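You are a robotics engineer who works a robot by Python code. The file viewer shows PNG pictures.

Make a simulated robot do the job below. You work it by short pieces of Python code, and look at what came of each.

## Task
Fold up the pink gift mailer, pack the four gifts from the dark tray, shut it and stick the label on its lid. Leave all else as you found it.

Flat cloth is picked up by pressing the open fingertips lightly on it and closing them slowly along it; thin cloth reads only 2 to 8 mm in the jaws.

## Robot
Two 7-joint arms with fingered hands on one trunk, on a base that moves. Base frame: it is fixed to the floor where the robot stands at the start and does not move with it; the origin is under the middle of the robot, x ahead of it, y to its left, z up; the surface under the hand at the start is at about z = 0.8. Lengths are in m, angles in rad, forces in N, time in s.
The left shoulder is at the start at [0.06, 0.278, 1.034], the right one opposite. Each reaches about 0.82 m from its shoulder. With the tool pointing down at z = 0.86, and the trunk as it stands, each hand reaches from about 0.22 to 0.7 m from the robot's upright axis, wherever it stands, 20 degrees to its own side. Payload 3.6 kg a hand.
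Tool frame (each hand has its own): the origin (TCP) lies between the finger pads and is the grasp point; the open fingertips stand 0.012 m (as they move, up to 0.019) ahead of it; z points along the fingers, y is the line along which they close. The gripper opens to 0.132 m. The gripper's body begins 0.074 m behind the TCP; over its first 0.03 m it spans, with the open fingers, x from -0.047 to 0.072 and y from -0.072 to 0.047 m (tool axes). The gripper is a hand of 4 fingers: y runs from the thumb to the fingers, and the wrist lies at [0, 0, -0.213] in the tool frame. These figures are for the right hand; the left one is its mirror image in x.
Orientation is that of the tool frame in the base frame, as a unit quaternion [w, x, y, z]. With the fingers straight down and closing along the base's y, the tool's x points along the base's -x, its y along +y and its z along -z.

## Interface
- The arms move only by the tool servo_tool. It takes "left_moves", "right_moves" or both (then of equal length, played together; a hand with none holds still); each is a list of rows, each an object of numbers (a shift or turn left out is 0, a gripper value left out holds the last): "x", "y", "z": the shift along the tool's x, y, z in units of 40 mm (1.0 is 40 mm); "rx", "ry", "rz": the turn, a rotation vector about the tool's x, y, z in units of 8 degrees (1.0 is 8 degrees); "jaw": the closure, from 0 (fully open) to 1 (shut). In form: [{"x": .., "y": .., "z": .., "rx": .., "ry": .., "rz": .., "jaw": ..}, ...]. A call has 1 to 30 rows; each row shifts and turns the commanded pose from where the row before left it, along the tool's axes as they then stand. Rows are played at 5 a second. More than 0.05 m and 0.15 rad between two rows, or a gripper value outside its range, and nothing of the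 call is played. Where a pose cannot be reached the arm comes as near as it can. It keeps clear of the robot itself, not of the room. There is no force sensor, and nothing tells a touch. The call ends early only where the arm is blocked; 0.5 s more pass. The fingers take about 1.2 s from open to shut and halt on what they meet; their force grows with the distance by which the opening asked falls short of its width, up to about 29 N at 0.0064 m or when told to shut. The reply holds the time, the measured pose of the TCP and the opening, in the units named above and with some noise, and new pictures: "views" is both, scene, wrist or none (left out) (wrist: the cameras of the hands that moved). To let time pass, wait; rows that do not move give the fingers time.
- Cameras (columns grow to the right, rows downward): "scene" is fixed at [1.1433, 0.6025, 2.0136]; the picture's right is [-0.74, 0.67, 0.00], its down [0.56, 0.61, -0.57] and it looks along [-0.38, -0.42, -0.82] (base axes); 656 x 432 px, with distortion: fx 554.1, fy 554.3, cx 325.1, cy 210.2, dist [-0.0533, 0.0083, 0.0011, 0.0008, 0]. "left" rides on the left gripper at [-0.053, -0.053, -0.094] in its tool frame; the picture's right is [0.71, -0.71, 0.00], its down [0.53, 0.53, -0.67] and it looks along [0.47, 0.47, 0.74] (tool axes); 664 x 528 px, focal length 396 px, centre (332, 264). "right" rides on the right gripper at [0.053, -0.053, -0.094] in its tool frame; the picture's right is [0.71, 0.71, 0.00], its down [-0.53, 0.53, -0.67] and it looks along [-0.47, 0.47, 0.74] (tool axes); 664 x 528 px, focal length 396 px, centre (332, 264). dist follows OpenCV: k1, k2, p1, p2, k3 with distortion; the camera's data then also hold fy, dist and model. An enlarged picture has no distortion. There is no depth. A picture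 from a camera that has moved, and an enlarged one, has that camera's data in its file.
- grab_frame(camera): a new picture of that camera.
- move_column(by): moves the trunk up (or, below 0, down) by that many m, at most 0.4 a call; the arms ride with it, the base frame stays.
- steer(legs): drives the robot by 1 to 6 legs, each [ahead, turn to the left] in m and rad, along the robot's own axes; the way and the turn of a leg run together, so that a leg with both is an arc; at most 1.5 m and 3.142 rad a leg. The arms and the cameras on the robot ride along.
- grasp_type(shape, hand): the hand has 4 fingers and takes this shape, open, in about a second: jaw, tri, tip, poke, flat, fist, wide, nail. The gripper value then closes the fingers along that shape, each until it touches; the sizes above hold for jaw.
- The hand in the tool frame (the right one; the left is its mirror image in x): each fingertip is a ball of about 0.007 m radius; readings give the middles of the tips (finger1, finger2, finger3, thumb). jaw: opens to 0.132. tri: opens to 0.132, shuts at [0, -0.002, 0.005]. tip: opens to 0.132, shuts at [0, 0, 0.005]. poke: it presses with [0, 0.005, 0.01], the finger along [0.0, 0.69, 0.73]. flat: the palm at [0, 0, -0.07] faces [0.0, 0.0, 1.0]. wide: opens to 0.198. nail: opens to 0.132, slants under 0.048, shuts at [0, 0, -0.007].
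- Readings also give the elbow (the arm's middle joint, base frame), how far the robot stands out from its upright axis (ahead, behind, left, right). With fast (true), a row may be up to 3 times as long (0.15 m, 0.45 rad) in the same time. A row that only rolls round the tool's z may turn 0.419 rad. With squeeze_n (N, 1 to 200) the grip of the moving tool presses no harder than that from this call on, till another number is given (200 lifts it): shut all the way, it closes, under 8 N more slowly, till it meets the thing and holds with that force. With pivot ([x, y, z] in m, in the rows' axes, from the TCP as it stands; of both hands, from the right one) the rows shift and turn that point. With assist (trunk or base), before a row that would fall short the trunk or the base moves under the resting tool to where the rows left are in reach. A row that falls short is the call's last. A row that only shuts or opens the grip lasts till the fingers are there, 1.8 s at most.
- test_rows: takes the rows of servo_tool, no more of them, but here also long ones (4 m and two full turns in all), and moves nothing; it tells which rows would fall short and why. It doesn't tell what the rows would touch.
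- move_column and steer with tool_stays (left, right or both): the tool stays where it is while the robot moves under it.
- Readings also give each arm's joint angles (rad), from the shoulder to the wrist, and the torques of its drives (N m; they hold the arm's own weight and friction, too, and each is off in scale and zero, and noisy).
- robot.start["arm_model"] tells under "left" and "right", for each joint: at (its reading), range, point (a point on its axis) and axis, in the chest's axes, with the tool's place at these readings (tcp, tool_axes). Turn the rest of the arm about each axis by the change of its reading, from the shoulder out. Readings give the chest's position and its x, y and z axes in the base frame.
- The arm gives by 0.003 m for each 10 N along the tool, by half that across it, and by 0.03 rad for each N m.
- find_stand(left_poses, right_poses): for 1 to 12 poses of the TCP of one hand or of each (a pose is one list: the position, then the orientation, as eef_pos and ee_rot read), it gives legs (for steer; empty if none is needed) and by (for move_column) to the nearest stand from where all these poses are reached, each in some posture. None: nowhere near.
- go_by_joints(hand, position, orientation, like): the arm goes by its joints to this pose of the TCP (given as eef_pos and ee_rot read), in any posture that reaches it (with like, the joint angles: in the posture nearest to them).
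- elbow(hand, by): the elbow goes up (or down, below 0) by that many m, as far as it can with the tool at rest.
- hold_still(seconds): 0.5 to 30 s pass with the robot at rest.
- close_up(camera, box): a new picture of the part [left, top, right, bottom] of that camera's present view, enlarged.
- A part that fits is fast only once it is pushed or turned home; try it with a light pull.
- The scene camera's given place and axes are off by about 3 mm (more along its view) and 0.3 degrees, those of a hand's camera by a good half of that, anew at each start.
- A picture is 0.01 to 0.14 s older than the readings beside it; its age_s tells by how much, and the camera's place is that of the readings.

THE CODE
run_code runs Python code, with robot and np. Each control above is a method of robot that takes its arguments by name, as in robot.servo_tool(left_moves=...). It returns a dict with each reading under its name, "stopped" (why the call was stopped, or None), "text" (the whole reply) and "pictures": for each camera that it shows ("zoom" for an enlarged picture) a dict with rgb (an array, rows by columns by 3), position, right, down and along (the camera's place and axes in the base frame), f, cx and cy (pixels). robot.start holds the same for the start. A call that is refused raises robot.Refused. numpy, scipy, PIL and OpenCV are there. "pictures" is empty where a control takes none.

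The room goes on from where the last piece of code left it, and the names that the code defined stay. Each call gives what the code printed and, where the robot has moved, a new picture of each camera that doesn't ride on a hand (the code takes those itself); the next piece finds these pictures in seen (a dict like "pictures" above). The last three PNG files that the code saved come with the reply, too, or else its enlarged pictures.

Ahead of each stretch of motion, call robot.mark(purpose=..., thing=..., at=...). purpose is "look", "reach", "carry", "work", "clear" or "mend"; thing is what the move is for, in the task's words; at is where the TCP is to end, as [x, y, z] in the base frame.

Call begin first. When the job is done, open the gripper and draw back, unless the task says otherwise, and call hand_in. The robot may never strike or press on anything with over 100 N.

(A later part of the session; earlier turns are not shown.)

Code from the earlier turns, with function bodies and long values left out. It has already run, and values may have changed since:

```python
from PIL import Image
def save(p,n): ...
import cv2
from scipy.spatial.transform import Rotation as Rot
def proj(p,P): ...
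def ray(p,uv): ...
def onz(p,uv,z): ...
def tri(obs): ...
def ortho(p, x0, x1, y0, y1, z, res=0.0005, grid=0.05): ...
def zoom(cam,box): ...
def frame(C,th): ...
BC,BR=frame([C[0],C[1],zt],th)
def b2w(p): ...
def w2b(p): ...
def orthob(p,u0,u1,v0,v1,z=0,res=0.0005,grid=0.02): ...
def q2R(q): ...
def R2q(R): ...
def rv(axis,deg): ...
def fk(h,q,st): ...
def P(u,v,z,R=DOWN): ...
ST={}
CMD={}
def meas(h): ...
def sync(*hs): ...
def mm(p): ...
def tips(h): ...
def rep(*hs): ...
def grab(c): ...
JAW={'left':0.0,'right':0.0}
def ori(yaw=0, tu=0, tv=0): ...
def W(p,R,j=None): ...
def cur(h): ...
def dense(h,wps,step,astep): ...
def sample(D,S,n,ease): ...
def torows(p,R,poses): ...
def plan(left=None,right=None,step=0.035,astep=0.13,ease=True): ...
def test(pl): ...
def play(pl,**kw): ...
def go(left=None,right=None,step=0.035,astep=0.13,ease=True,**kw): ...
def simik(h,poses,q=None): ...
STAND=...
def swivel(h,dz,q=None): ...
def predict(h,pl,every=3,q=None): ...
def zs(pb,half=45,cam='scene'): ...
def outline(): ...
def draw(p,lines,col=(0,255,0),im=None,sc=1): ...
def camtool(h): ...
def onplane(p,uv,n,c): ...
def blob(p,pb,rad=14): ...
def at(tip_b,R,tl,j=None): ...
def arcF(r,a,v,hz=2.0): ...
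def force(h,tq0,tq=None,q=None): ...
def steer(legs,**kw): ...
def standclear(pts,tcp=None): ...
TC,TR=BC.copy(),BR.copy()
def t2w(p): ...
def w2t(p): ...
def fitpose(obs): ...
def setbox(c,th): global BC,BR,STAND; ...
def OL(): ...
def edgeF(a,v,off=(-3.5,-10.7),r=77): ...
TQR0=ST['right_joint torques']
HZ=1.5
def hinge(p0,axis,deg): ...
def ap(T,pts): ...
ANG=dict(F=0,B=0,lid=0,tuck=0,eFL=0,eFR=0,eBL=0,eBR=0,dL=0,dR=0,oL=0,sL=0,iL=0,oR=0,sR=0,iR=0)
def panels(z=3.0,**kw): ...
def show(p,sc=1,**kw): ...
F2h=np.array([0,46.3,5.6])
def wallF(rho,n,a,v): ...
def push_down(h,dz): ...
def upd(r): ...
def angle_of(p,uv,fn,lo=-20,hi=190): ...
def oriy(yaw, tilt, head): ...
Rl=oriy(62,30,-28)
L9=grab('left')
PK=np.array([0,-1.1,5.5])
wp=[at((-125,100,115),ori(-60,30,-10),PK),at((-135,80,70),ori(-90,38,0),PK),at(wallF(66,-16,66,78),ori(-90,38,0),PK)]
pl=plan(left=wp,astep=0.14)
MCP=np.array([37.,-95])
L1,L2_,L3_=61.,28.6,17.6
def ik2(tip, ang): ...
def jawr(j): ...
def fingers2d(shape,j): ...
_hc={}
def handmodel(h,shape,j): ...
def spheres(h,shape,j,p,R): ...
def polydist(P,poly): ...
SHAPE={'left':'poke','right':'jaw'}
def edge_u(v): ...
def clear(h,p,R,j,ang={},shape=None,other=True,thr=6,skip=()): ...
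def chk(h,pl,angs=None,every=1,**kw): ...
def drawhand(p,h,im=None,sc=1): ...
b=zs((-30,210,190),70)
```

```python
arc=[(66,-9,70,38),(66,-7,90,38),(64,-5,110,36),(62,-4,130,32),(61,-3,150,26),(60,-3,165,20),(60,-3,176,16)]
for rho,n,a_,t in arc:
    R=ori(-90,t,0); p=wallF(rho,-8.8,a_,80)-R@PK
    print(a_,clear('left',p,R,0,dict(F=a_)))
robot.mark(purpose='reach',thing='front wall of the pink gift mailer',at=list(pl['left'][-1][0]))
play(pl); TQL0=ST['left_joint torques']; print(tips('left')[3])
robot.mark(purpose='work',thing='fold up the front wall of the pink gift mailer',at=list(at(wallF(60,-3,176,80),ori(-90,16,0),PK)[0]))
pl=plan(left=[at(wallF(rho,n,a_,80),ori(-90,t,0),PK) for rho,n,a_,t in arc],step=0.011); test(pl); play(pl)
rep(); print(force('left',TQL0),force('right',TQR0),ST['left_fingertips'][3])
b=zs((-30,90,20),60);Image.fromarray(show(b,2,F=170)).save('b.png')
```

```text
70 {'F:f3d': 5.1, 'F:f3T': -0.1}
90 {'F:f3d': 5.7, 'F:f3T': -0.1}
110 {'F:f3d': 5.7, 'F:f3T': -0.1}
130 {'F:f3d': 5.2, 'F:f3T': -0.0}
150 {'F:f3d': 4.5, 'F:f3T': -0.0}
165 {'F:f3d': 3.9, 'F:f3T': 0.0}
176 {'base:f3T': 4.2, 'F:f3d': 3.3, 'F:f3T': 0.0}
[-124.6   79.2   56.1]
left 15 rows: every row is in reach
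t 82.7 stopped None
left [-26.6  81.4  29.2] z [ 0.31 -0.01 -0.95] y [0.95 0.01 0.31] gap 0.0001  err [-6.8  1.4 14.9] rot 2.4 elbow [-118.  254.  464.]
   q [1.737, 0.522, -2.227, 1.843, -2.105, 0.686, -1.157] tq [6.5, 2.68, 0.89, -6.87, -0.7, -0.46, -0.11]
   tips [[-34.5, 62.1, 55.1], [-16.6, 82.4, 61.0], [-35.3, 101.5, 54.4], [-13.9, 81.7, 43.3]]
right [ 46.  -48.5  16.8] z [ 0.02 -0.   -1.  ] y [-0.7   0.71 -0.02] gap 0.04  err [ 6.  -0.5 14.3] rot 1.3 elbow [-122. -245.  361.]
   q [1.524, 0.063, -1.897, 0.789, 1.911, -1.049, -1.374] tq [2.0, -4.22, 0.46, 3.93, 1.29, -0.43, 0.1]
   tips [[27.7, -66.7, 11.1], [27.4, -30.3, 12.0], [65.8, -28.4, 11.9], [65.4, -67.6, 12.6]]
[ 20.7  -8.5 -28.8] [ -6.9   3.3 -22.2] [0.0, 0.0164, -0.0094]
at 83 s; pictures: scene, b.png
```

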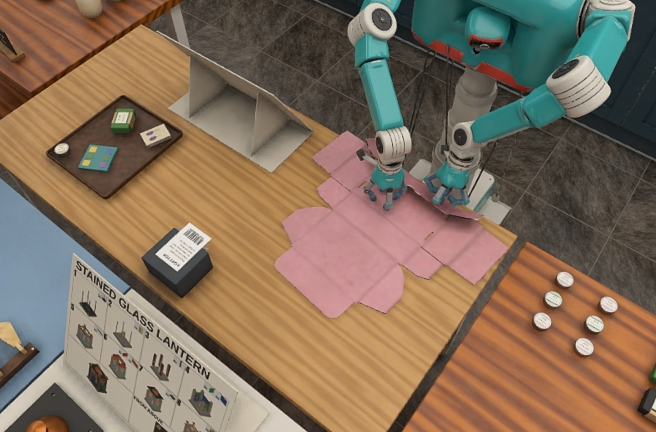

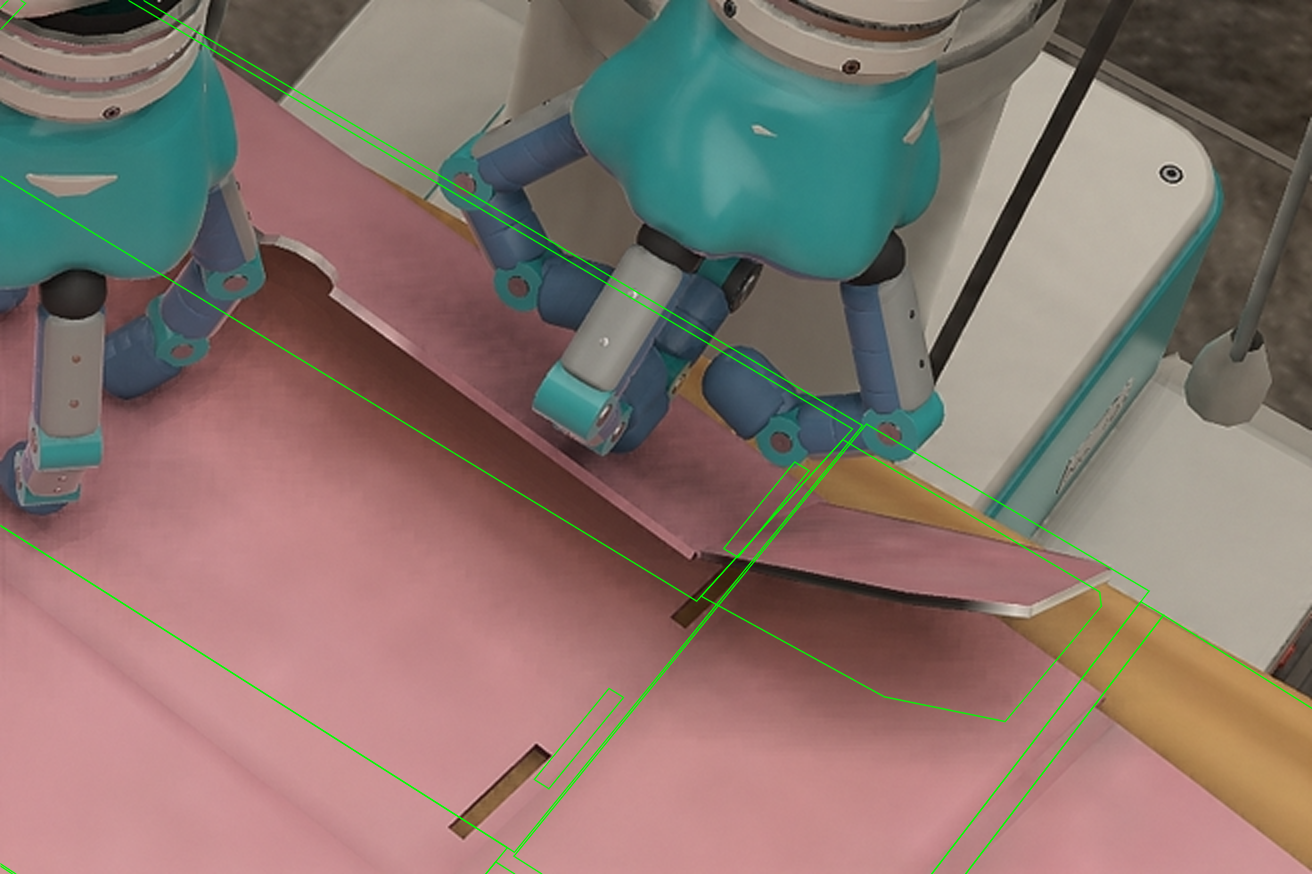

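```python
bF2=b; LF2=grab('left'); RF2=grab('right')
robot.mark(purpose='clear',thing='front wall of the pink gift mailer',at=list(at((-100,80,105),ori(-90,25,0),PK)[0]))
go(left=[at((-25,80,52),ori(-90,18,0),PK),at((-55,82,72),ori(-90,22,0),PK),at((-88,84,82),ori(-90,25,0),PK),at((-95,90,110),ori(-90,22,0),PK)],step=0.016)
rep(); print(ST['left_fingertips'][3])
Zs=zs((60,0,0),150); save(Zs,'a.png')
b=zs((-30,90,20),60);save(b,'b.png')
L9=grab('left');R9=grab('right');Image.fromarray(np.hstack([L9['rgb'],R9['rgb']])).save('c.png')
```

```text
t 85.5 stopped None
left [-99.7  91.  115.1] z [ 0.39  0.   -0.92] y [0.92 0.01 0.39] gap 0.0001  err [-3.6  1.  -0.4] rot 1.0 elbow [-141.  279.  529.]
   q [1.916, 0.667, -2.159, 2.306, -2.236, 0.946, -0.885] tq [10.28, 4.17, 3.75, -0.2, 0.01, 0.09, -0.02]
   tips [[-109.6, 71.2, 139.9], [-92.4, 91.4, 147.6], [-110.5, 110.6, 139.8], [-97.3, 90.7, 110.9]]
right [ 46.1 -48.   16.8] z [ 0.01 -0.   -1.  ] y [-0.71  0.71 -0.01] gap 0.0397  err [ 6.1  0.  14.3] rot 0.5 elbow [-124. -245.  362.]
   q [1.529, 0.065, -1.894, 0.796, 1.918, -1.059, -1.374] tq [1.91, -2.28, -0.5, 2.9, 0.52, 0.81, 0.05]
   tips [[27.6, -66.5, 11.4], [27.4, -29.8, 12.3], [64.3, -29.7, 12.5], [65.4, -67.1, 12.3]]
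[-0.0004, 0.0006, 0.0048]
at 86 s; pictures: scene, a.png, b.png, c.png
```

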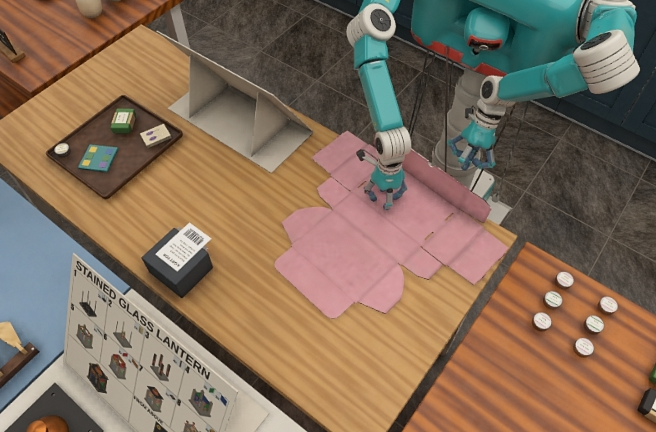

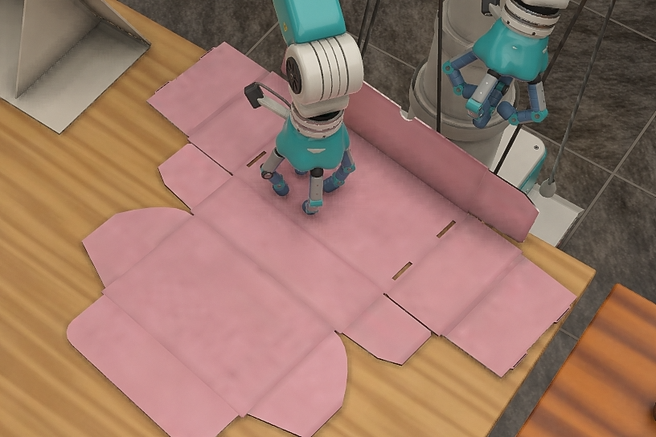

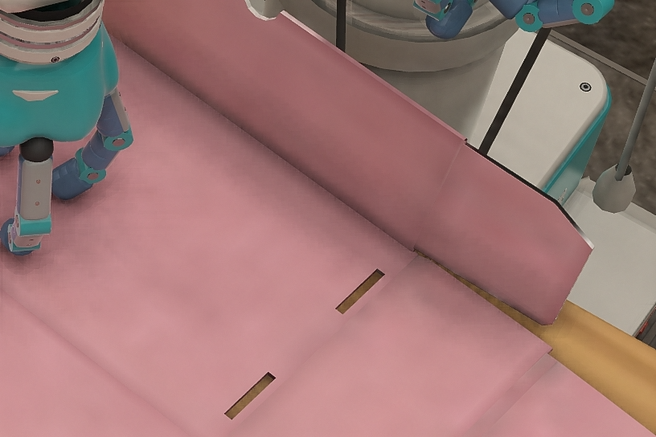

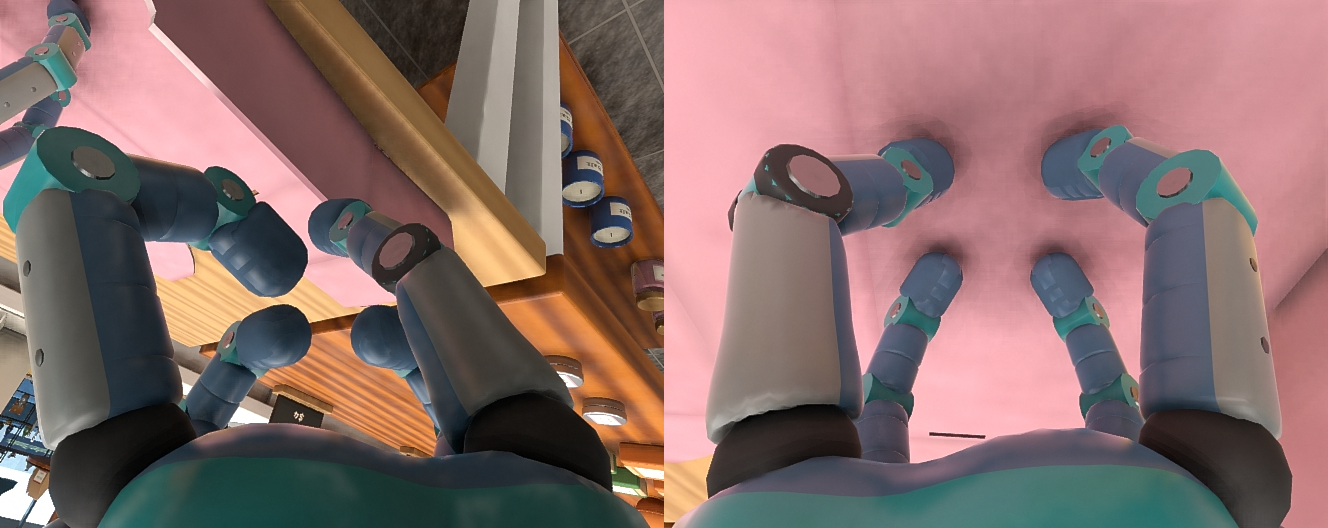

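```python
SC_OFF=TR@np.array([1.3,-2.3,0])/1000
def fixs(p): 
    q=dict(p); q['position']=p['position']+SC_OFF; return q
_zoom=zoom; _grab=grab
def zoom(cam,box): 
    p=_zoom(cam,box); return fixs(p) if cam=='scene' else p
def grab(cam):
    p=_grab(cam); return fixs(p) if cam=='scene' else p
Zs=fixs(Zs); b=fixs(b); bF2=fixs(bF2)
c,th_=fitpose([(b,(360,291),(-42.5,117.7,3)),(b,(249.5,396),(42.5,117.7,3)),(Zs,(256.5,158.5),(42.5,-117.7,3)),(Zs,(192,213),(160,-114,3)),(Zs,(337,331),(160,114,3))])
setbox(c,th_)
print('rest',angle_of(b,(464,143),lambda a_:wallF(78.5,1.5,a_,121)),'pushed',angle_of(bF2,(694/2,558/2),lambda a_:wallF(78.5,1.5,a_,121)))
Image.fromarray(show(b,2,F=75)).save('b.png'); Image.fromarray(show(bF2,2,F=148,eFL=-30)).save('a.png')
print([edge_u(v) for v in(-288,0,288)]); rep()
```

```text
pose [0.4034 0.1064] 2.46 table [-137.5   -5.5   -1. ] res [[-0.8, 0.0], [-0.5, -0.1], [-0.2, 0.1], [0.1, 2.4], [1.4, -2.4]]
rest (np.float64(78.75), np.float64(1.7)) pushed (np.float64(144.5), np.float64(0.8))
[np.float64(-43.57154870357393), np.float64(-82.67456201822004), np.float64(-121.77757533286615)]
t 85.5 stopped None
left [-122.2   81.5  115.1] z [ 0.39  0.05 -0.92] y [0.91 0.11 0.39] gap 0.0001  err [-3.7  0.6 -0.4] rot 1.0 elbow [-184.  264.  529.]
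   q [1.916, 0.667, -2.159, 2.306, -2.236, 0.946, -0.885] tq [10.28, 4.17, 3.75, -0.2, 0.01, 0.09, -0.02]
   tips [[-129.9, 60.7, 139.9], [-115.0, 82.6, 147.6], [-135.1, 99.7, 139.8], [-119.8, 81.4, 110.9]]
right [ 37.9 -40.8  16.8] z [ 0.01 -0.   -1.  ] y [-0.78  0.63 -0.01] gap 0.0397  err [ 6.1  0.7 14.3] rot 0.5 elbow [-110. -255.  362.]
   q [1.529, 0.065, -1.894, 0.796, 1.918, -1.059, -1.374] tq [1.91, -2.28, -0.5, 2.9, 0.52, 0.81, 0.05]
   tips [[21.5, -61.2, 11.4], [17.3, -24.8, 12.3], [53.9, -20.6, 12.5], [59.1, -57.7, 12.3]]
at 86 s; pictures: b.png, a.png
```

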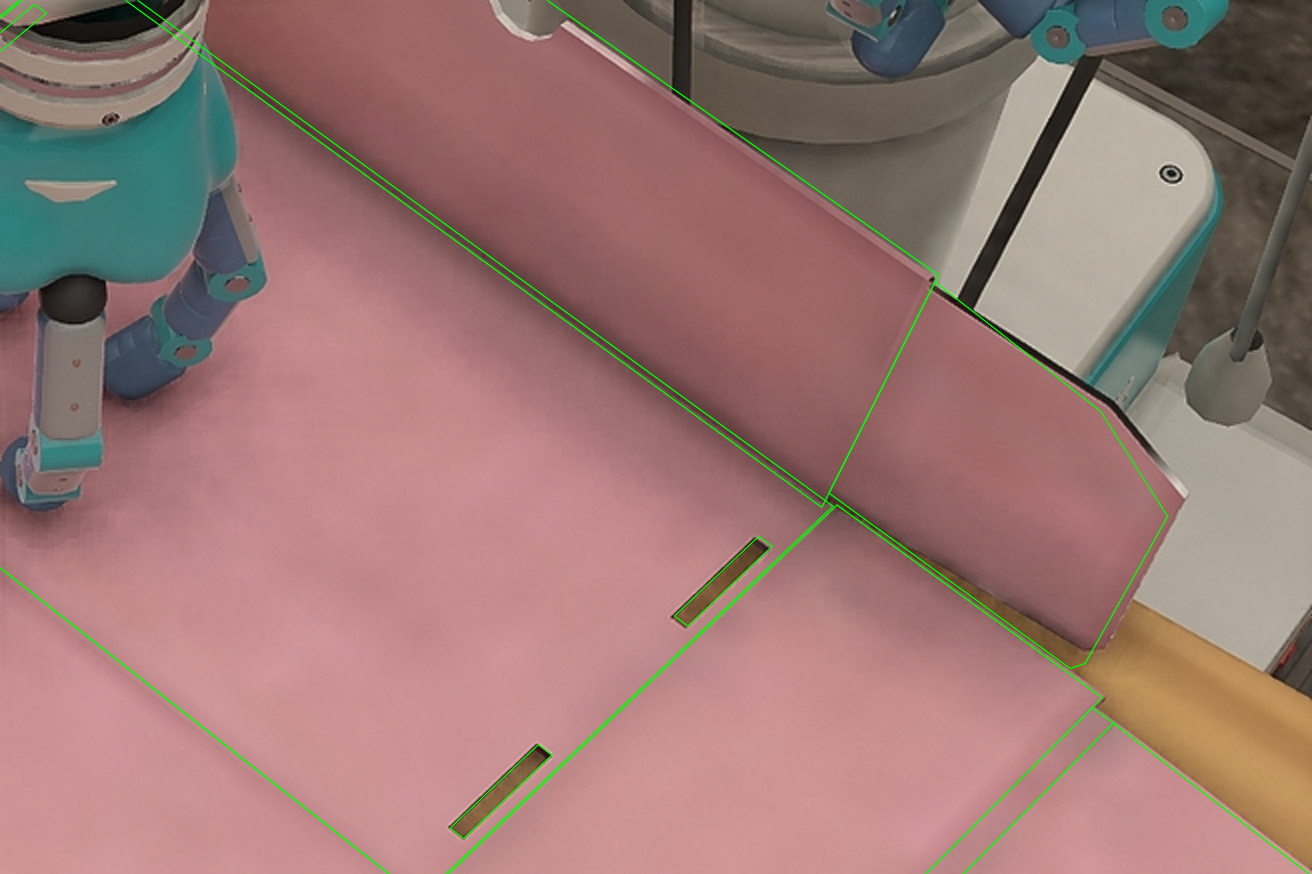

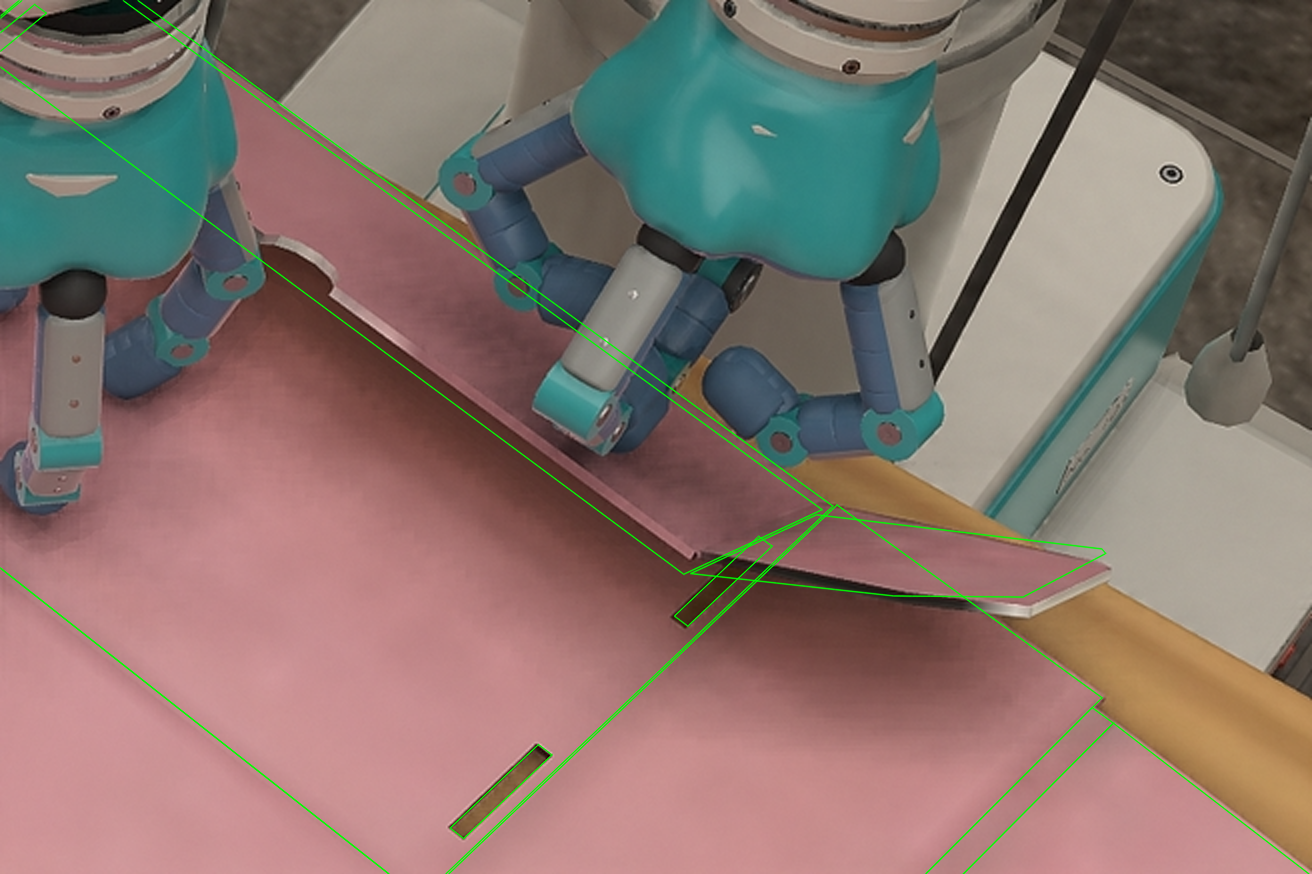

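```python
ANG['F']=79; ANG['eFL']=-4; ANG['eFR']=-4
from scipy.optimize import least_squares
print('shoulders',mm(fk('left',ST['left_joint angles'],ST)[2][1]),mm(fk('right',ST['right_joint angles'],ST)[2][1]))
def wallB(rho,n,a,v):
    a=np.radians(a); return np.array([79+rho*np.cos(a)-n*np.sin(a),v,HZ+rho*np.sin(a)+n*np.cos(a)])
STK=np.array([95.,0,-8])
def Rplate(a,tau,sw,roll=0):
    er=np.array([np.cos(np.radians(a)),0,np.sin(np.radians(a))]); en=np.array([-er[2],0,er[0]]); ev=np.array([0,1.,0]); t=np.radians(tau)
    x=ev*np.cos(t)-en*np.sin(t); z=-ev*np.sin(t)-en*np.cos(t); R=np.stack([x,np.cross(z,x),z],1)
    return rv(en,-sw)@R@rv([0.56,0,0.83],roll)
HOLDP=(np.array([-36,0,17.]),ori(45),0.35)
Qh,rh,_=spheres('right','jaw',HOLDP[2],HOLDP[0],HOLDP[1])
def lidang(a):
    for l in np.arange(0,-90,-1.):
        pn=panels(z=1.5,B=a,lid=l)
        if min((polydist(Qh,pn[k])-rh-1.5).min() for k in('lid','tuck','B'))>-2: return l
    return None
KA=[10,25,40,55,70,85,100,112,124,135,145]
KL=[lidang(a) for a in KA]; print(KL)
```

```text
shoulders [-464.2  165.4  423.9] [-392.  -381.4  416.4]
[np.float64(0.0), np.float64(0.0), np.float64(0.0), np.float64(0.0), np.float64(0.0), np.float64(0.0), np.float64(0.0), np.float64(-13.0), np.float64(-30.0), np.float64(-45.0), np.float64(-69.0)]
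at 86 s; pictures: none, as the robot has not moved
```

```python
def earP(fb,sg,wall,beta,rho,b_,n=-8.8):
    su=-1 if fb=='F' else 1
    T0=hinge((su*79,0,HZ),(0,-su,0),wall); T=T0@hinge((0,121*sg,HZ),(sg,0,0),beta)
    return ap(T,[(su*(79+rho),sg*(121+b_),HZ+n)])[0]
def Rstick(head,tilt,sgx=1):
    # fingers lean toward heading 'head' by 'tilt'; the stick finger (tool sgx*x) is the low one, on the wrist's side
    hd=np.array([np.cos(np.radians(head)),np.sin(np.radians(head)),0]); t=np.radians(tilt)
    z=hd*np.sin(t)+np.array([0,0,-np.cos(t)]); x=sgx*(-hd*np.cos(t)+np.array([0,0,-np.sin(t)]))
    return np.stack([x,np.cross(z,x),z],1)
Rl=Rstick(-85,42)
EK=[(0,79,42,-20),(5,84,42,-8.8),(25,88,42,-8),(50,87,40,-7),(75,83,36,-7),(100,78,32,-6),(120,74,30,-6)]
for be,wl,rho,n in EK:
    tp=earP('F',1,wl,be,rho,54,n); print(be,tp.round(),clear('left',tp-Rl@STK,Rl,1,dict(F=wl,eFL=be),shape='tip'))
print(BR.T@CMD['left'][1]); print(Rl)
pl=plan(left=[at((-112,180,80),Rl,STK,1),at(earP('F',1,79,0,42,54,-20),Rl,STK,1)]); test(pl); predict('left',pl,3); chk('left',pl,shape='tip')
```

```text
0 [-107.  175.   39.] {'F:f1T': 5.4}
5 [-87. 176.  43.] {'eFL:f2m': -1.5, 'eFL:f2d': -0.8, 'eFL:f2T': 0.0}
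25 [-65. 173.  44.] {'eFL:f2m': 0.2, 'eFL:f2d': -0.4, 'eFL:f2T': -0.8}
50 [-44. 161.  43.] {'eFL:f2m': 0.3, 'eFL:f2d': -1.0, 'eFL:f2T': -1.8}
75 [-33. 142.  43.] {'eFL:f2m': 1.0, 'eFL:f2d': -0.8, 'eFL:f2T': -1.8}
100 [-33. 118.  44.] {'eFL:f2m': 1.1, 'eFL:f2d': -1.4, 'eFL:f2T': -2.8, 'hand:f0d': 0.4, 'hand:f0m': 3.3, 'hand:f0T': -0.5}
120 [-39.  99.  44.] {'eFL:f2m': 2.3, 'eFL:f2d': -1.0, 'eFL:f2T': -2.8, 'hand:f0d': 2.0, 'hand:f0m': 2.1, 'hand:f0p': 4.8, 'hand:f0T': 2.4}
[[-1.09166352e-01  9.21642535e-01  3.72367755e-01]
 [ 9.94023495e-01  1.01217279e-01  4.08944351e-02]
 [-8.47890604e-17  3.74606593e-01 -9.27183855e-01]]
[[-0.06476934  0.9961947   0.05831857]
 [ 0.74031694  0.08715574 -0.66658436]
 [-0.66913061  0.         -0.74314483]]
left 10 rows: every row is in reach
0 [-118.   82.  117.] elbow [-192.  278.  532.] q [ 1.92  0.72 -2.17  2.29 -2.22  0.84 -0.96] err 0 stand 530
3 [-112.   92.  126.] elbow [-229.  336.  542.] q [ 1.93  0.94 -2.29  2.22 -2.07  0.35 -1.29] err 0 stand 578
6 [-107.  102.  136.] elbow [-227.  318.  561.] q [ 2.02  0.88 -2.57  2.03 -2.42 -0.34 -0.95] err 20 stand 611
9 [-100.   99.   96.] elbow [-213.  333.  510.] q [ 1.83  0.87 -2.52  1.9  -2.49 -0.4  -0.94] err 0 stand 619
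9 [-100.   99.   96.] elbow [-213.  333.  510.] q [ 1.83  0.87 -2.52  1.9  -2.49 -0.4  -0.94] err 0 stand 619
8 [-101.  101.  107.] {'eFL:f2m': 3.3, 'eFL:f2d': 4.5}
9 [-100.   99.   96.] {'F:f1T': 5.3, 'eFL:f2m': 2.5, 'eFL:f2d': 5.2}
at 86 s; pictures: scene
```

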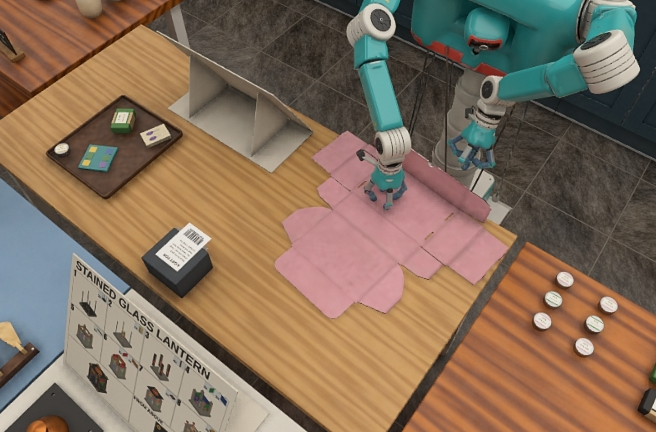

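```python
def shape(h,sh):
    upd(robot.grasp_type(shape=sh,hand=h)); SHAPE[h]=sh; JAW[h]=0
Rl=Rstick(-101,42)
robot.mark(purpose='reach',thing='left front ear of the pink gift mailer',at=list(at(earP('F',1,79,0,46,54,-22),Rl,STK,1)[0]))
shape('left','tip')
pl=plan(left=[at((-116,180,85),Rl,STK,1),at(earP('F',1,79,0,46,54,-24),Rl,STK,1)]); chk('left',pl); play(pl); rep('left'); print(ST['left_fingertips'])
EK=[(5,84,46,-8.8),(25,88,46,-8),(50,87,44,-7),(75,83,38,-7),(100,78,32,-6),(120,74,30,-6)]
for be,wl,rho,n in EK:
    tp=earP('F',1,wl,be,rho,54,n); print(be,tp.round(),clear('left',tp-Rl@STK,Rl,1,dict(F=wl,eFL=be),skip=('f2m','f2d','f2T')))
```

```text
10 [-126.  100.  100.] {'eFL:f2m': 5.1}
t 89.2 stopped None
left [-130.7   99.7   99.2] z [-0.12 -0.66 -0.75] y [ 0.98 -0.18  0.01] gap 0.0121  err [-4.8 -0.8 -0.5] rot 0.7 elbow [-276.  423.  400.]
   q [1.241, 1.14, -1.646, 1.895, -0.908, 0.716, -2.964] tq [10.51, 6.45, 5.7, 0.86, 0.29, -0.15, 0.05]
   tips [[-143.0, 35.9, 170.1], [-123.4, 94.6, 95.3], [-116.3, 174.4, 42.6], [-148.1, 99.4, 95.5]]
[[-0.0957, 0.0002, -0.0095], [-0.0001, 0.008, 0.0054], [0.0945, -0.0001, -0.0086], [-0.0002, -0.0171, 0.005]]
5 [-88. 176.  47.] {}
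25 [-65. 173.  48.] {}
50 [-44. 161.  47.] {}
75 [-34. 142.  45.] {}
100 [-33. 118.  44.] {}
120 [-39.  99.  44.] {}
at 89 s; pictures: scene
```

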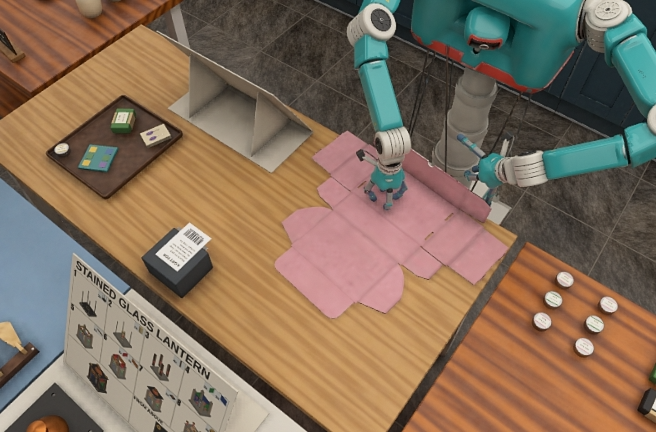

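```python
sync('left')
pl=plan(left=[at(earP('F',1,wl,be,rho,54,n),Rl,STK,1) for be,wl,rho,n in EK],step=0.013); test(pl)
robot.mark(purpose='work',thing='fold in the left front ear of the pink gift mailer',at=list(pl['left'][-1][0]))
play(pl); rep('left'); t0=ST['time']
b=zs((-50,120,45),45);bE1=b;Image.fromarray(show(b,2,F=74,eFL=118)).save('b.png')
L9=grab('left');Image.fromarray(show(L9,1,F=74,eFL=118)).save('a.png')
```

```text
left 13 rows: every row is in reach
t 92.6 stopped None
left [-53.9  25.4 103.2] z [-0.13 -0.66 -0.74] y [ 0.98 -0.19  0.01] gap 0.0  err [0.1 0.7 1.5] rot 0.4 elbow [-220.  359.  352.]
   q [1.206, 0.831, -1.433, 1.59, -1.014, 0.878, -2.815] tq [11.43, 5.29, 7.18, 0.47, 0.51, -0.1, -0.04]
   tips [[-64.8, -32.3, 151.2], [-51.9, 21.9, 99.5], [-41.8, 87.8, 45.9], [-57.4, 23.5, 100.9]]
at 93 s; pictures: scene, b.png, a.png
```

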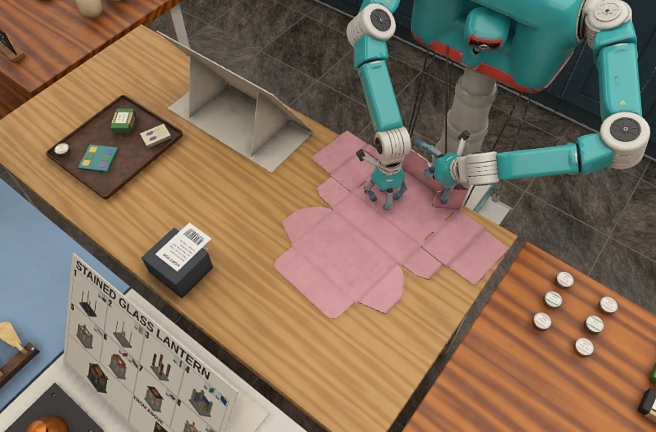

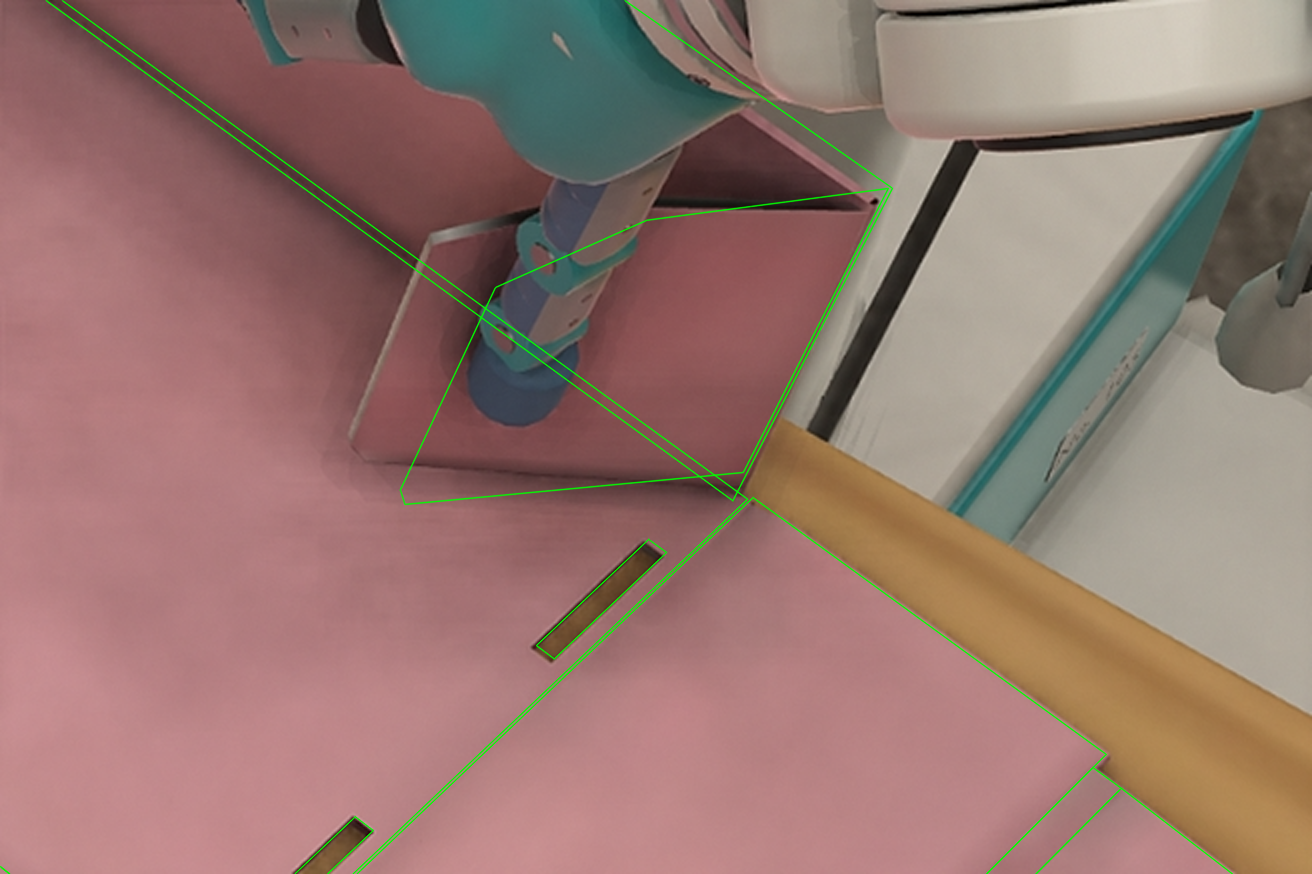

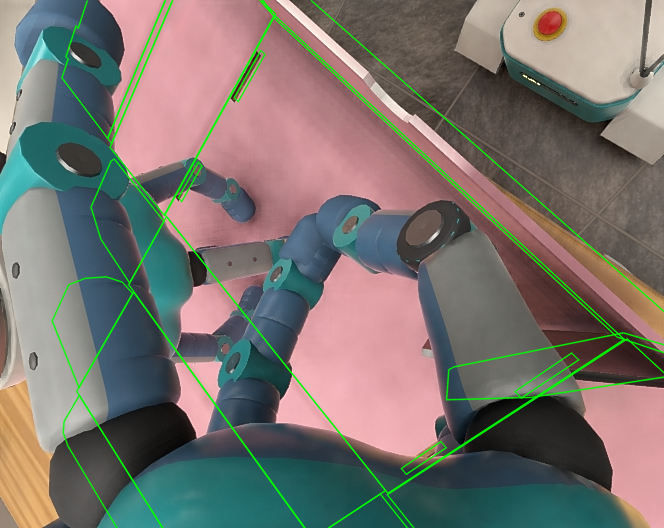

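```python
print(ST['left_fingertips'])
def fitang(obs,x0):
    # obs: (picture,pixel,fn(params)->box point)
    f=lambda x:np.concatenate([proj(p,b2w(np.array(fn(x))/1000))[0]-np.array(q) for p,q,fn in obs])
    r=least_squares(f,x0); return r.x.round(1),r.fun.round(1)
print(fitang([(b,(872/2,207/2),lambda x:wallF(78.5,0,x[0],121)),(b,(432/2,238/2),lambda x:earP('F',1,x[0],x[1],59.4,74.5,0)),(b,(352/2,442/2),lambda x:earP('F',1,x[0],x[1],9,74.5,-1))],[78,130]))
upd(robot.hold_still(seconds=10)); print(ST['left_fingertips'])
robot.mark(purpose='clear',thing='left front ear of the pink gift mailer',at=list(at((-52,180,52),Rl,STK)[0]))
go(left=[at((-33,122,47),Rl,STK,1),at((-34,152,49),Rl,STK,1),at((-50,185,52),Rl,STK,1)],step=0.016); rep('left')
b=zs((-50,120,45),45);save(b,'b.png')
```

```text
[[-0.0757, 0.0007, 0.0038], [0.0002, 0.0026, 0.0048], [0.0856, -0.0005, -0.0002], [-0.0003, -0.0031, 0.0034]]
(array([ 79.9, 134.9]), array([-0.5, -1.9, -0.5,  2.6,  1.8, -2.9]))
[[-0.0757, 0.0007, 0.0038], [0.0002, 0.0026, 0.0048], [0.0856, -0.0005, -0.0002], [-0.0003, -0.0031, 0.0034]]
t 104.6 stopped None
left [-62.7 110.1 110.1] z [-0.13 -0.66 -0.74] y [ 0.98 -0.2   0.  ] gap 0.0  err [ 1.7 -0.3  0.5] rot 0.3 elbow [-262.  404.  365.]
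   q [1.133, 1.018, -1.382, 1.606, -0.932, 0.986, -2.995] tq [11.59, 6.26, 6.59, 0.9, 0.41, -0.07, 0.06]
   tips [[-73.7, 52.5, 158.1], [-60.8, 106.6, 106.4], [-50.2, 172.0, 53.4], [-66.3, 108.3, 107.8]]
at 105 s; pictures: scene, b.png
```

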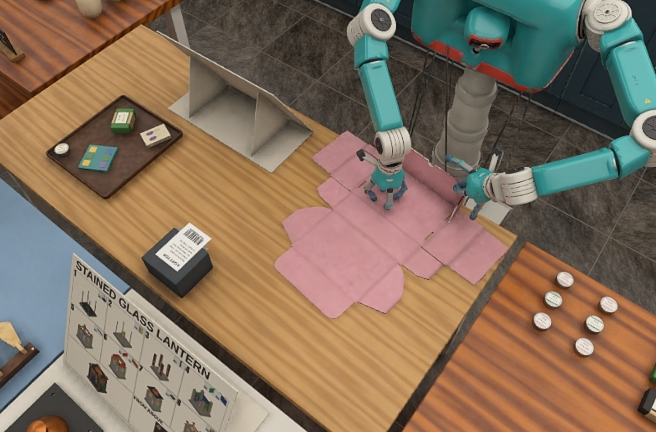

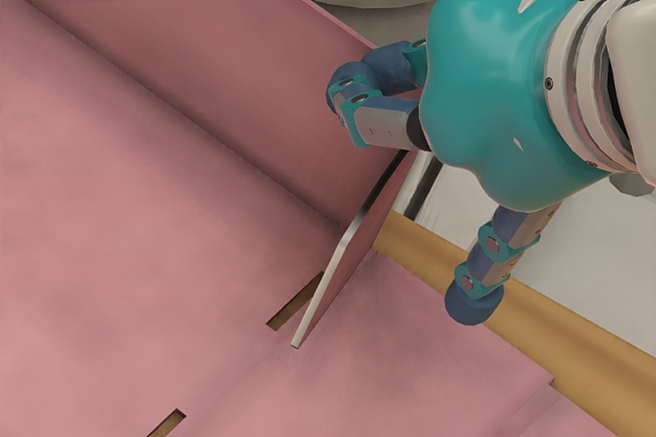

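```python
print(fitang([(b,(341,246),lambda x:earP('F',1,x[0],x[1],59.4,74.5,0)),(b,(295,347),lambda x:earP('F',1,x[0],x[1],9,74.5,0)),(b,(359,217),lambda x:earP('F',1,x[0],x[1],73.2,49,0))],[78,85]))
L9=grab('left');Image.fromarray(show(L9,2,F=80,eFL=83)).save('a.png');Image.fromarray(show(b,2,F=80,eFL=83)).save('b.png')
```

```text
(array([80.8, 78.8]), array([ -9.8,  16.8,  -4.6,   8. ,  13.9, -23.4]))
at 105 s; pictures: a.png, b.png
```

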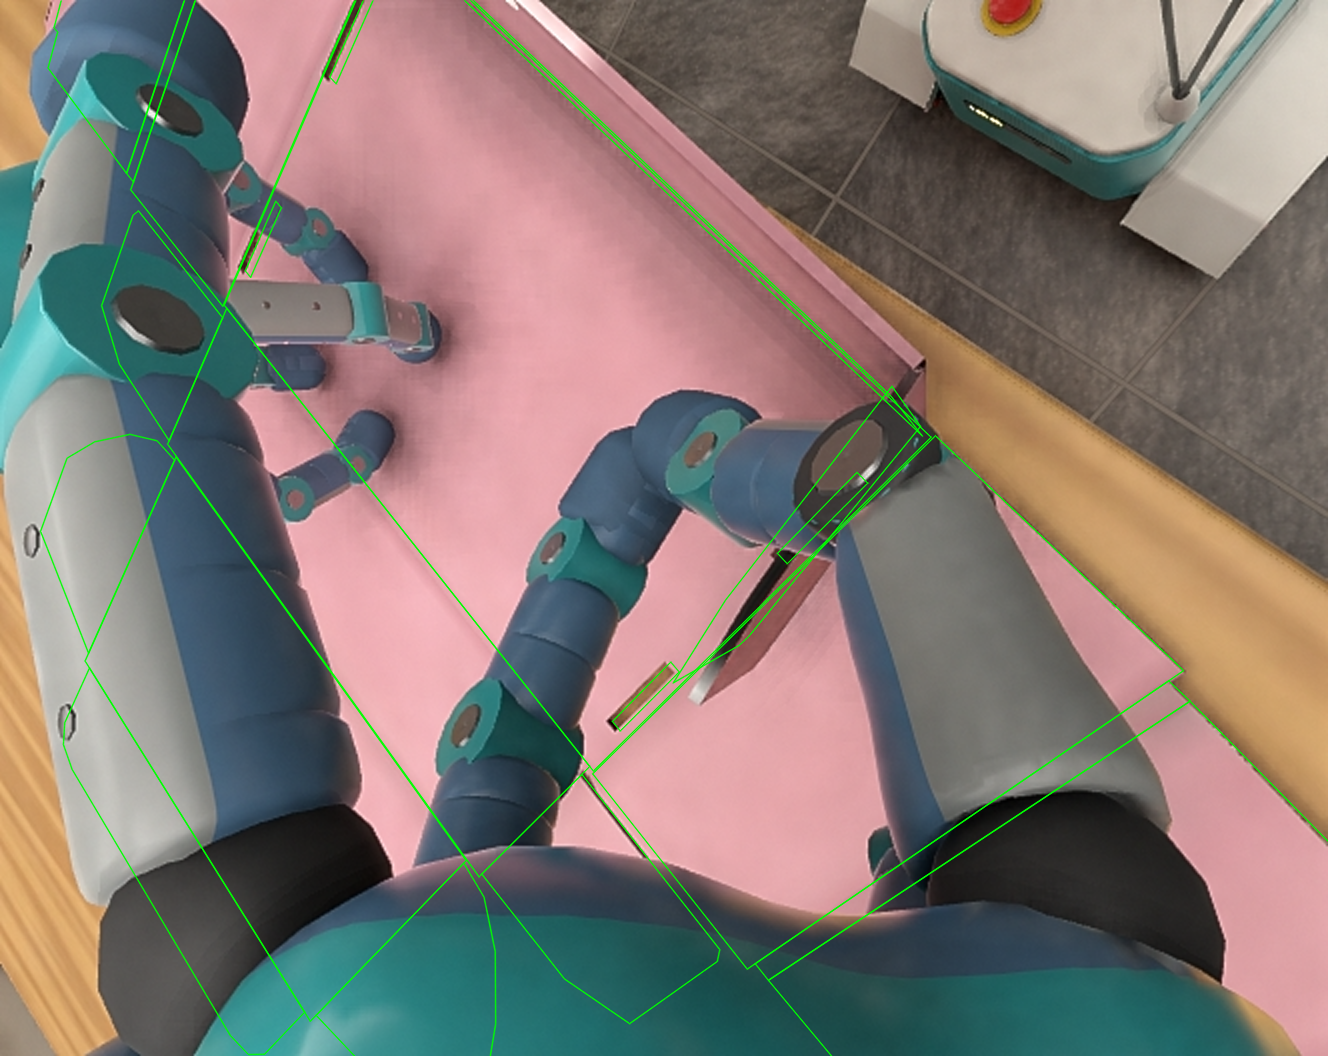

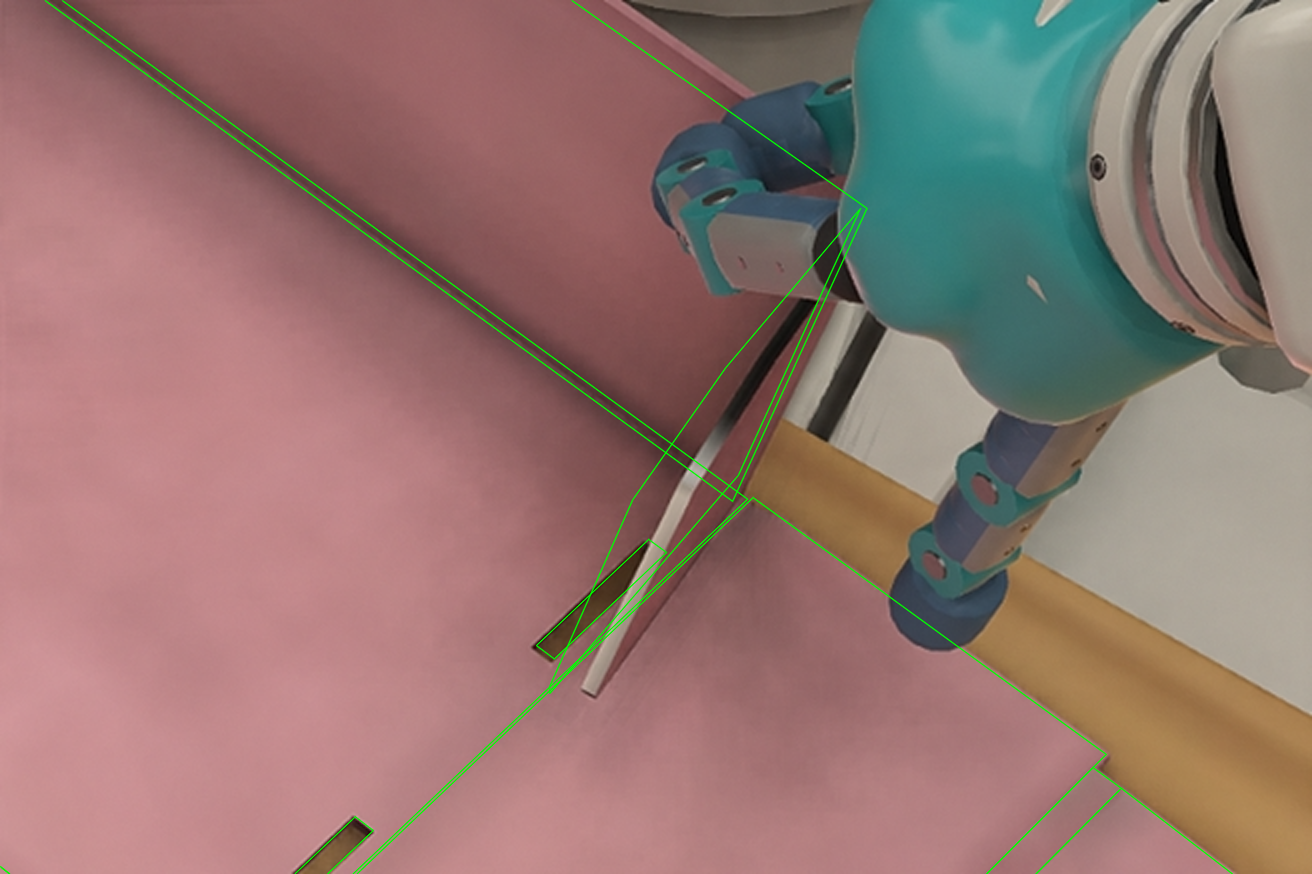

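```python
print(fitang([(L9,(918/2,362/2),lambda x:wallF(78.5,0,x[0],121)),(b,(341,246),lambda x:earP('F',1,x[0],x[1],59.4,74.5,0)),(b,(295,347),lambda x:earP('F',1,x[0],x[1],9,74.5,0)),(L9,(697/2,700/2),lambda x:earP('F',1,x[0],x[1],59.4,74.5,0))],[78,85]))
ANG['F']=75; ANG['eFL']=76
HOLDP=(np.array([-36,40,17.]),ori(45),0.35)
Qh,rh,_=spheres('right','jaw',HOLDP[2],HOLDP[0],HOLDP[1])
KA=[10,25,40,55,70,85,100,112,124,137]
KL=[lidang(a) for a in KA]; print(KL)
def optback(sgx,S,verbose=True):
    stk=np.array([95.*sgx,0,-8]); flip=np.eye(3) if sgx>0 else np.diag([-1.,-1,1])
    Sm,T=handmodel('left','tip',0.85); tipn='f2' if sgx>0 else 'f0'; isst=np.char.startswith(T,tipn)
    init=[(95,-10),(98,0),(100,10),(100,20),(105,30),(110,35),(125,40),(140,35),(150,25),(160,20)]
    R0s=[Rplate(a,t,sw)@flip for a,(t,sw) in zip(KA,init)]
    def pose(i,x):
        R=Rot.from_rotvec(x[:3]).as_matrix()@R0s[i]; tp=wallB(66+x[3]*20,-8.8,KA[i],106+x[4]*20); return tp-R@stk,R,tp
    def cost(i,x):
        p,R,tp=pose(i,x); P=Sm[:,:3]@R.T+p; r=Sm[:,3]; eb=x[5]*30
        pn=panels(z=1.5,B=KA[i],lid=KL[i],eBL=eb); res=[]
        for k in('B','lid','tuck','dL','eBL','eFL','F'):
            d=polydist(P,pn[k])-r-1.5; m=np.where(isst&(k in('B','eBL')),-0.5,6.); res.append(np.sqrt((np.maximum(m-d,0)**2).sum()+1e-9))
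        zlo=P[:,2]-r; res.append(np.sqrt((np.maximum(np.where(isst,2,12)-zlo-(30 if i==0 else 0),0)**2).sum()+1e-9))
        d=(np.linalg.norm(P[:,None]-Qh[None],axis=-1)-rh).min(1)-r; res.append(np.sqrt((np.maximum(20-d,0)**2).sum()+1e-9))
        w=p-213*R[:,2]; res.append(0.5*max(np.linalg.norm(w-S)-560,0))
        res+= [x[3]*3+ (max(x[3]-0.3,0)*30 if KA[i]>95 else 0),x[4]*2+max(x[4]-0.35,0)*40,x[5]*2+(eb*0.5 if KA[i]>118 else 0)+min(eb,0)]
        return np.array(res)
    X=np.zeros((len(KA),6)); X[:6,5]=0.6
    for sweep in range(4):
        for i in (range(len(KA)) if sweep%2==0 else range(len(KA)-1,-1,-1)):
            def f(x):
                R=pose(i,x)[1]; sm=[]
                for k in(i-1,i+1):
                    if 0<=k<len(KA): sm+=list(Rot.from_matrix(R@pose(k,X[k])[1].T).as_rotvec()*8)+list((x[3:]-X[k,3:])*2)
                return np.r_[cost(i,x),sm]
            X[i]=least_squares(f,X[i],max_nfev=25,diff_step=None,x_scale=1).x
    out=[]
    for i in range(len(KA)):
        p,R,tp=pose(i,X[i]); out.append((p,R,tp,X[i].copy()))
        if verbose: print(KA[i],'tip',tp.round(),'rho %.0f ear %.0f'%(66+X[i,3]*20,X[i,5]*30),'z',R[:,2].round(2),'stickdir',(R@[0.56*sgx,0,0.83]).round(2),'wrist',(p-213*R[:,2]).round(),'%.0f'%np.linalg.norm(p-213*R[:,2]-S),cost(i,X[i])[:10].round(1))
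    return out
import time; t=time.time()
S_=np.array([-315,215,420.])
OB1=optback(1,S_); print(time.time()-t)
```

```text
(array([76.7, 79. ]), array([-0.5,  3.3,  1. ,  0.6,  0. , -2.9,  1.8, -1.8]))
[np.float64(0.0), np.float64(0.0), np.float64(0.0), np.float64(0.0), np.float64(0.0), np.float64(0.0), np.float64(0.0), np.float64(-13.0), np.float64(-30.0), np.float64(-48.0)]
10 tip [143. 113.   4.] rho 63 ear 36 z [ 0.02 -0.98  0.19] stickdir [ 0.36 -0.89 -0.28] wrist [ 81. 328.  40.] 561 [2.4 0.  0.  0.  2.3 0.  0.  0.2 0.  0.4]
25 tip [142. 113.  21.] rho 65 ear 37 z [-0.08 -0.99  0.15] stickdir [ 0.23 -0.91 -0.34] wrist [107. 331.  70.] 561 [2.9 0.  0.  0.  2.9 0.  0.  0.3 0.  0.4]
40 tip [135. 113.  37.] rho 65 ear 32 z [-0.16 -0.97  0.17] stickdir [ 0.22 -0.94 -0.27] wrist [108. 335.  71.] 561 [2.2 0.  0.  0.  2.1 0.  0.  0.  0.  0.6]
55 tip [124. 113.  50.] rho 66 ear 19 z [-0.35 -0.94  0.07] stickdir [ 0.11 -0.95 -0.29] wrist [127. 334.  96.] 561 [1.2 0.  0.  0.  1.2 0.  0.  0.  0.  0.4]
70 tip [109. 109.  59.] rho 65 ear 8 z [-0.51 -0.86 -0.06] stickdir [ 0.01 -0.95 -0.33] wrist [141. 325. 118.] 558 [0.1 0.  0.  0.1 0.  0.  0.  0.  0.  0. ]
85 tip [ 93. 108.  66.] rho 65 ear 3 z [-0.59 -0.78 -0.2 ] stickdir [-0.05 -0.93 -0.37] wrist [140. 316. 140.] 543 [0. 0. 0. 0. 0. 0. 0. 0. 0. 0.]
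100 tip [ 76. 107.  68.] rho 66 ear 1 z [-0.63 -0.71 -0.32] stickdir [-0.09 -0.91 -0.4 ] wrist [132. 308. 156.] 528 [0. 0. 0. 0. 0. 0. 0. 0. 0. 0.]
112 tip [ 62. 107.  66.] rho 66 ear 0 z [-0.67 -0.62 -0.42] stickdir [-0.15 -0.89 -0.44] wrist [130. 297. 166.] 519 [0. 0. 0. 0. 0. 0. 0. 0. 0. 0.]
124 tip [ 49. 107.  61.] rho 66 ear 0 z [-0.69 -0.55 -0.48] stickdir [-0.2  -0.87 -0.46] wrist [127. 289. 169.] 513 [0. 0. 0. 0. 0. 0. 0. 0. 0. 0.]
137 tip [ 37. 107.  53.] rho 65 ear 0 z [-0.7  -0.5  -0.51] stickdir [-0.24 -0.86 -0.46] wrist [122. 285. 163.] 512 [0. 0. 0. 0. 0. 0. 0. 0. 0. 0.]
18.38968276977539
at 105 s; pictures: none, as the robot has not moved
```

```python
def WT(p,R,j=None): return (t2w(np.array(p,float)+[0,0,-1]),TR@R,j)
p0,_=cur('right'); sync('right'); p0,R0_=cur('right')
robot.mark(purpose='carry',thing='slide the pink gift mailer over the table edge',at=list(t2w((-213,25,20))))
# left hand goes up and out to the side meanwhile
pl=plan(right=[W((p0[0],p0[1],27+12),R0_,0.7),W((-22,40,26+12),ori(45),0.35)],left=[at((-60,230,110),Rl,STK,0.85),at((-40,260,140),Rl,STK,0.85)],step=0.025)
test(pl)
print(p0, mm(CMD['right'][0]))
```

```text
left 7 rows: every row is in reach
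right 7 rows: right hand would fall short: row 6, 7 (row 6: the arm would meet the robot's body; short by 0.007 m and 0.0 rad; the last pose is in reach with the trunk moved by -0.1 m; with assist the robot looks for a place from which the rows are in reach)
[ 35.9 -41.2  17. ] [ 35.9 -41.2  17. ]
at 105 s; pictures: scene
```

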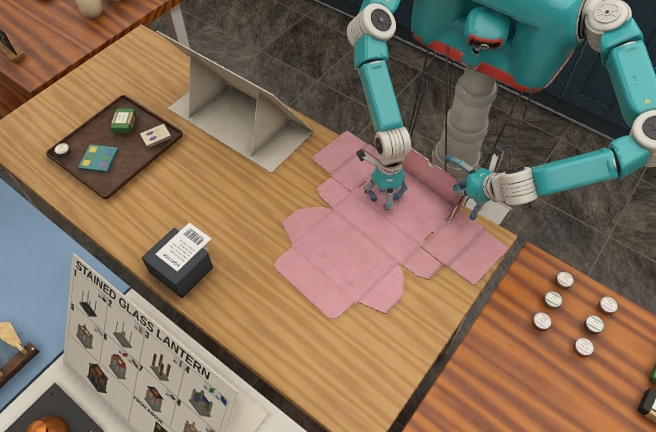

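```python
pl=plan(right=[W((p0[0],p0[1],39),R0_,0.7),W((-22,8,36),ori(45),0.35)],left=[at((-55,215,110),Rl,STK,0.85),at((0,250,130),Rstick(-90,50),STK,0.85)],step=0.025)
test(pl); chk('left',pl)
```

```text
left 9 rows: every row is in reach
right 9 rows: every row is in reach
at 105 s; pictures: scene
```

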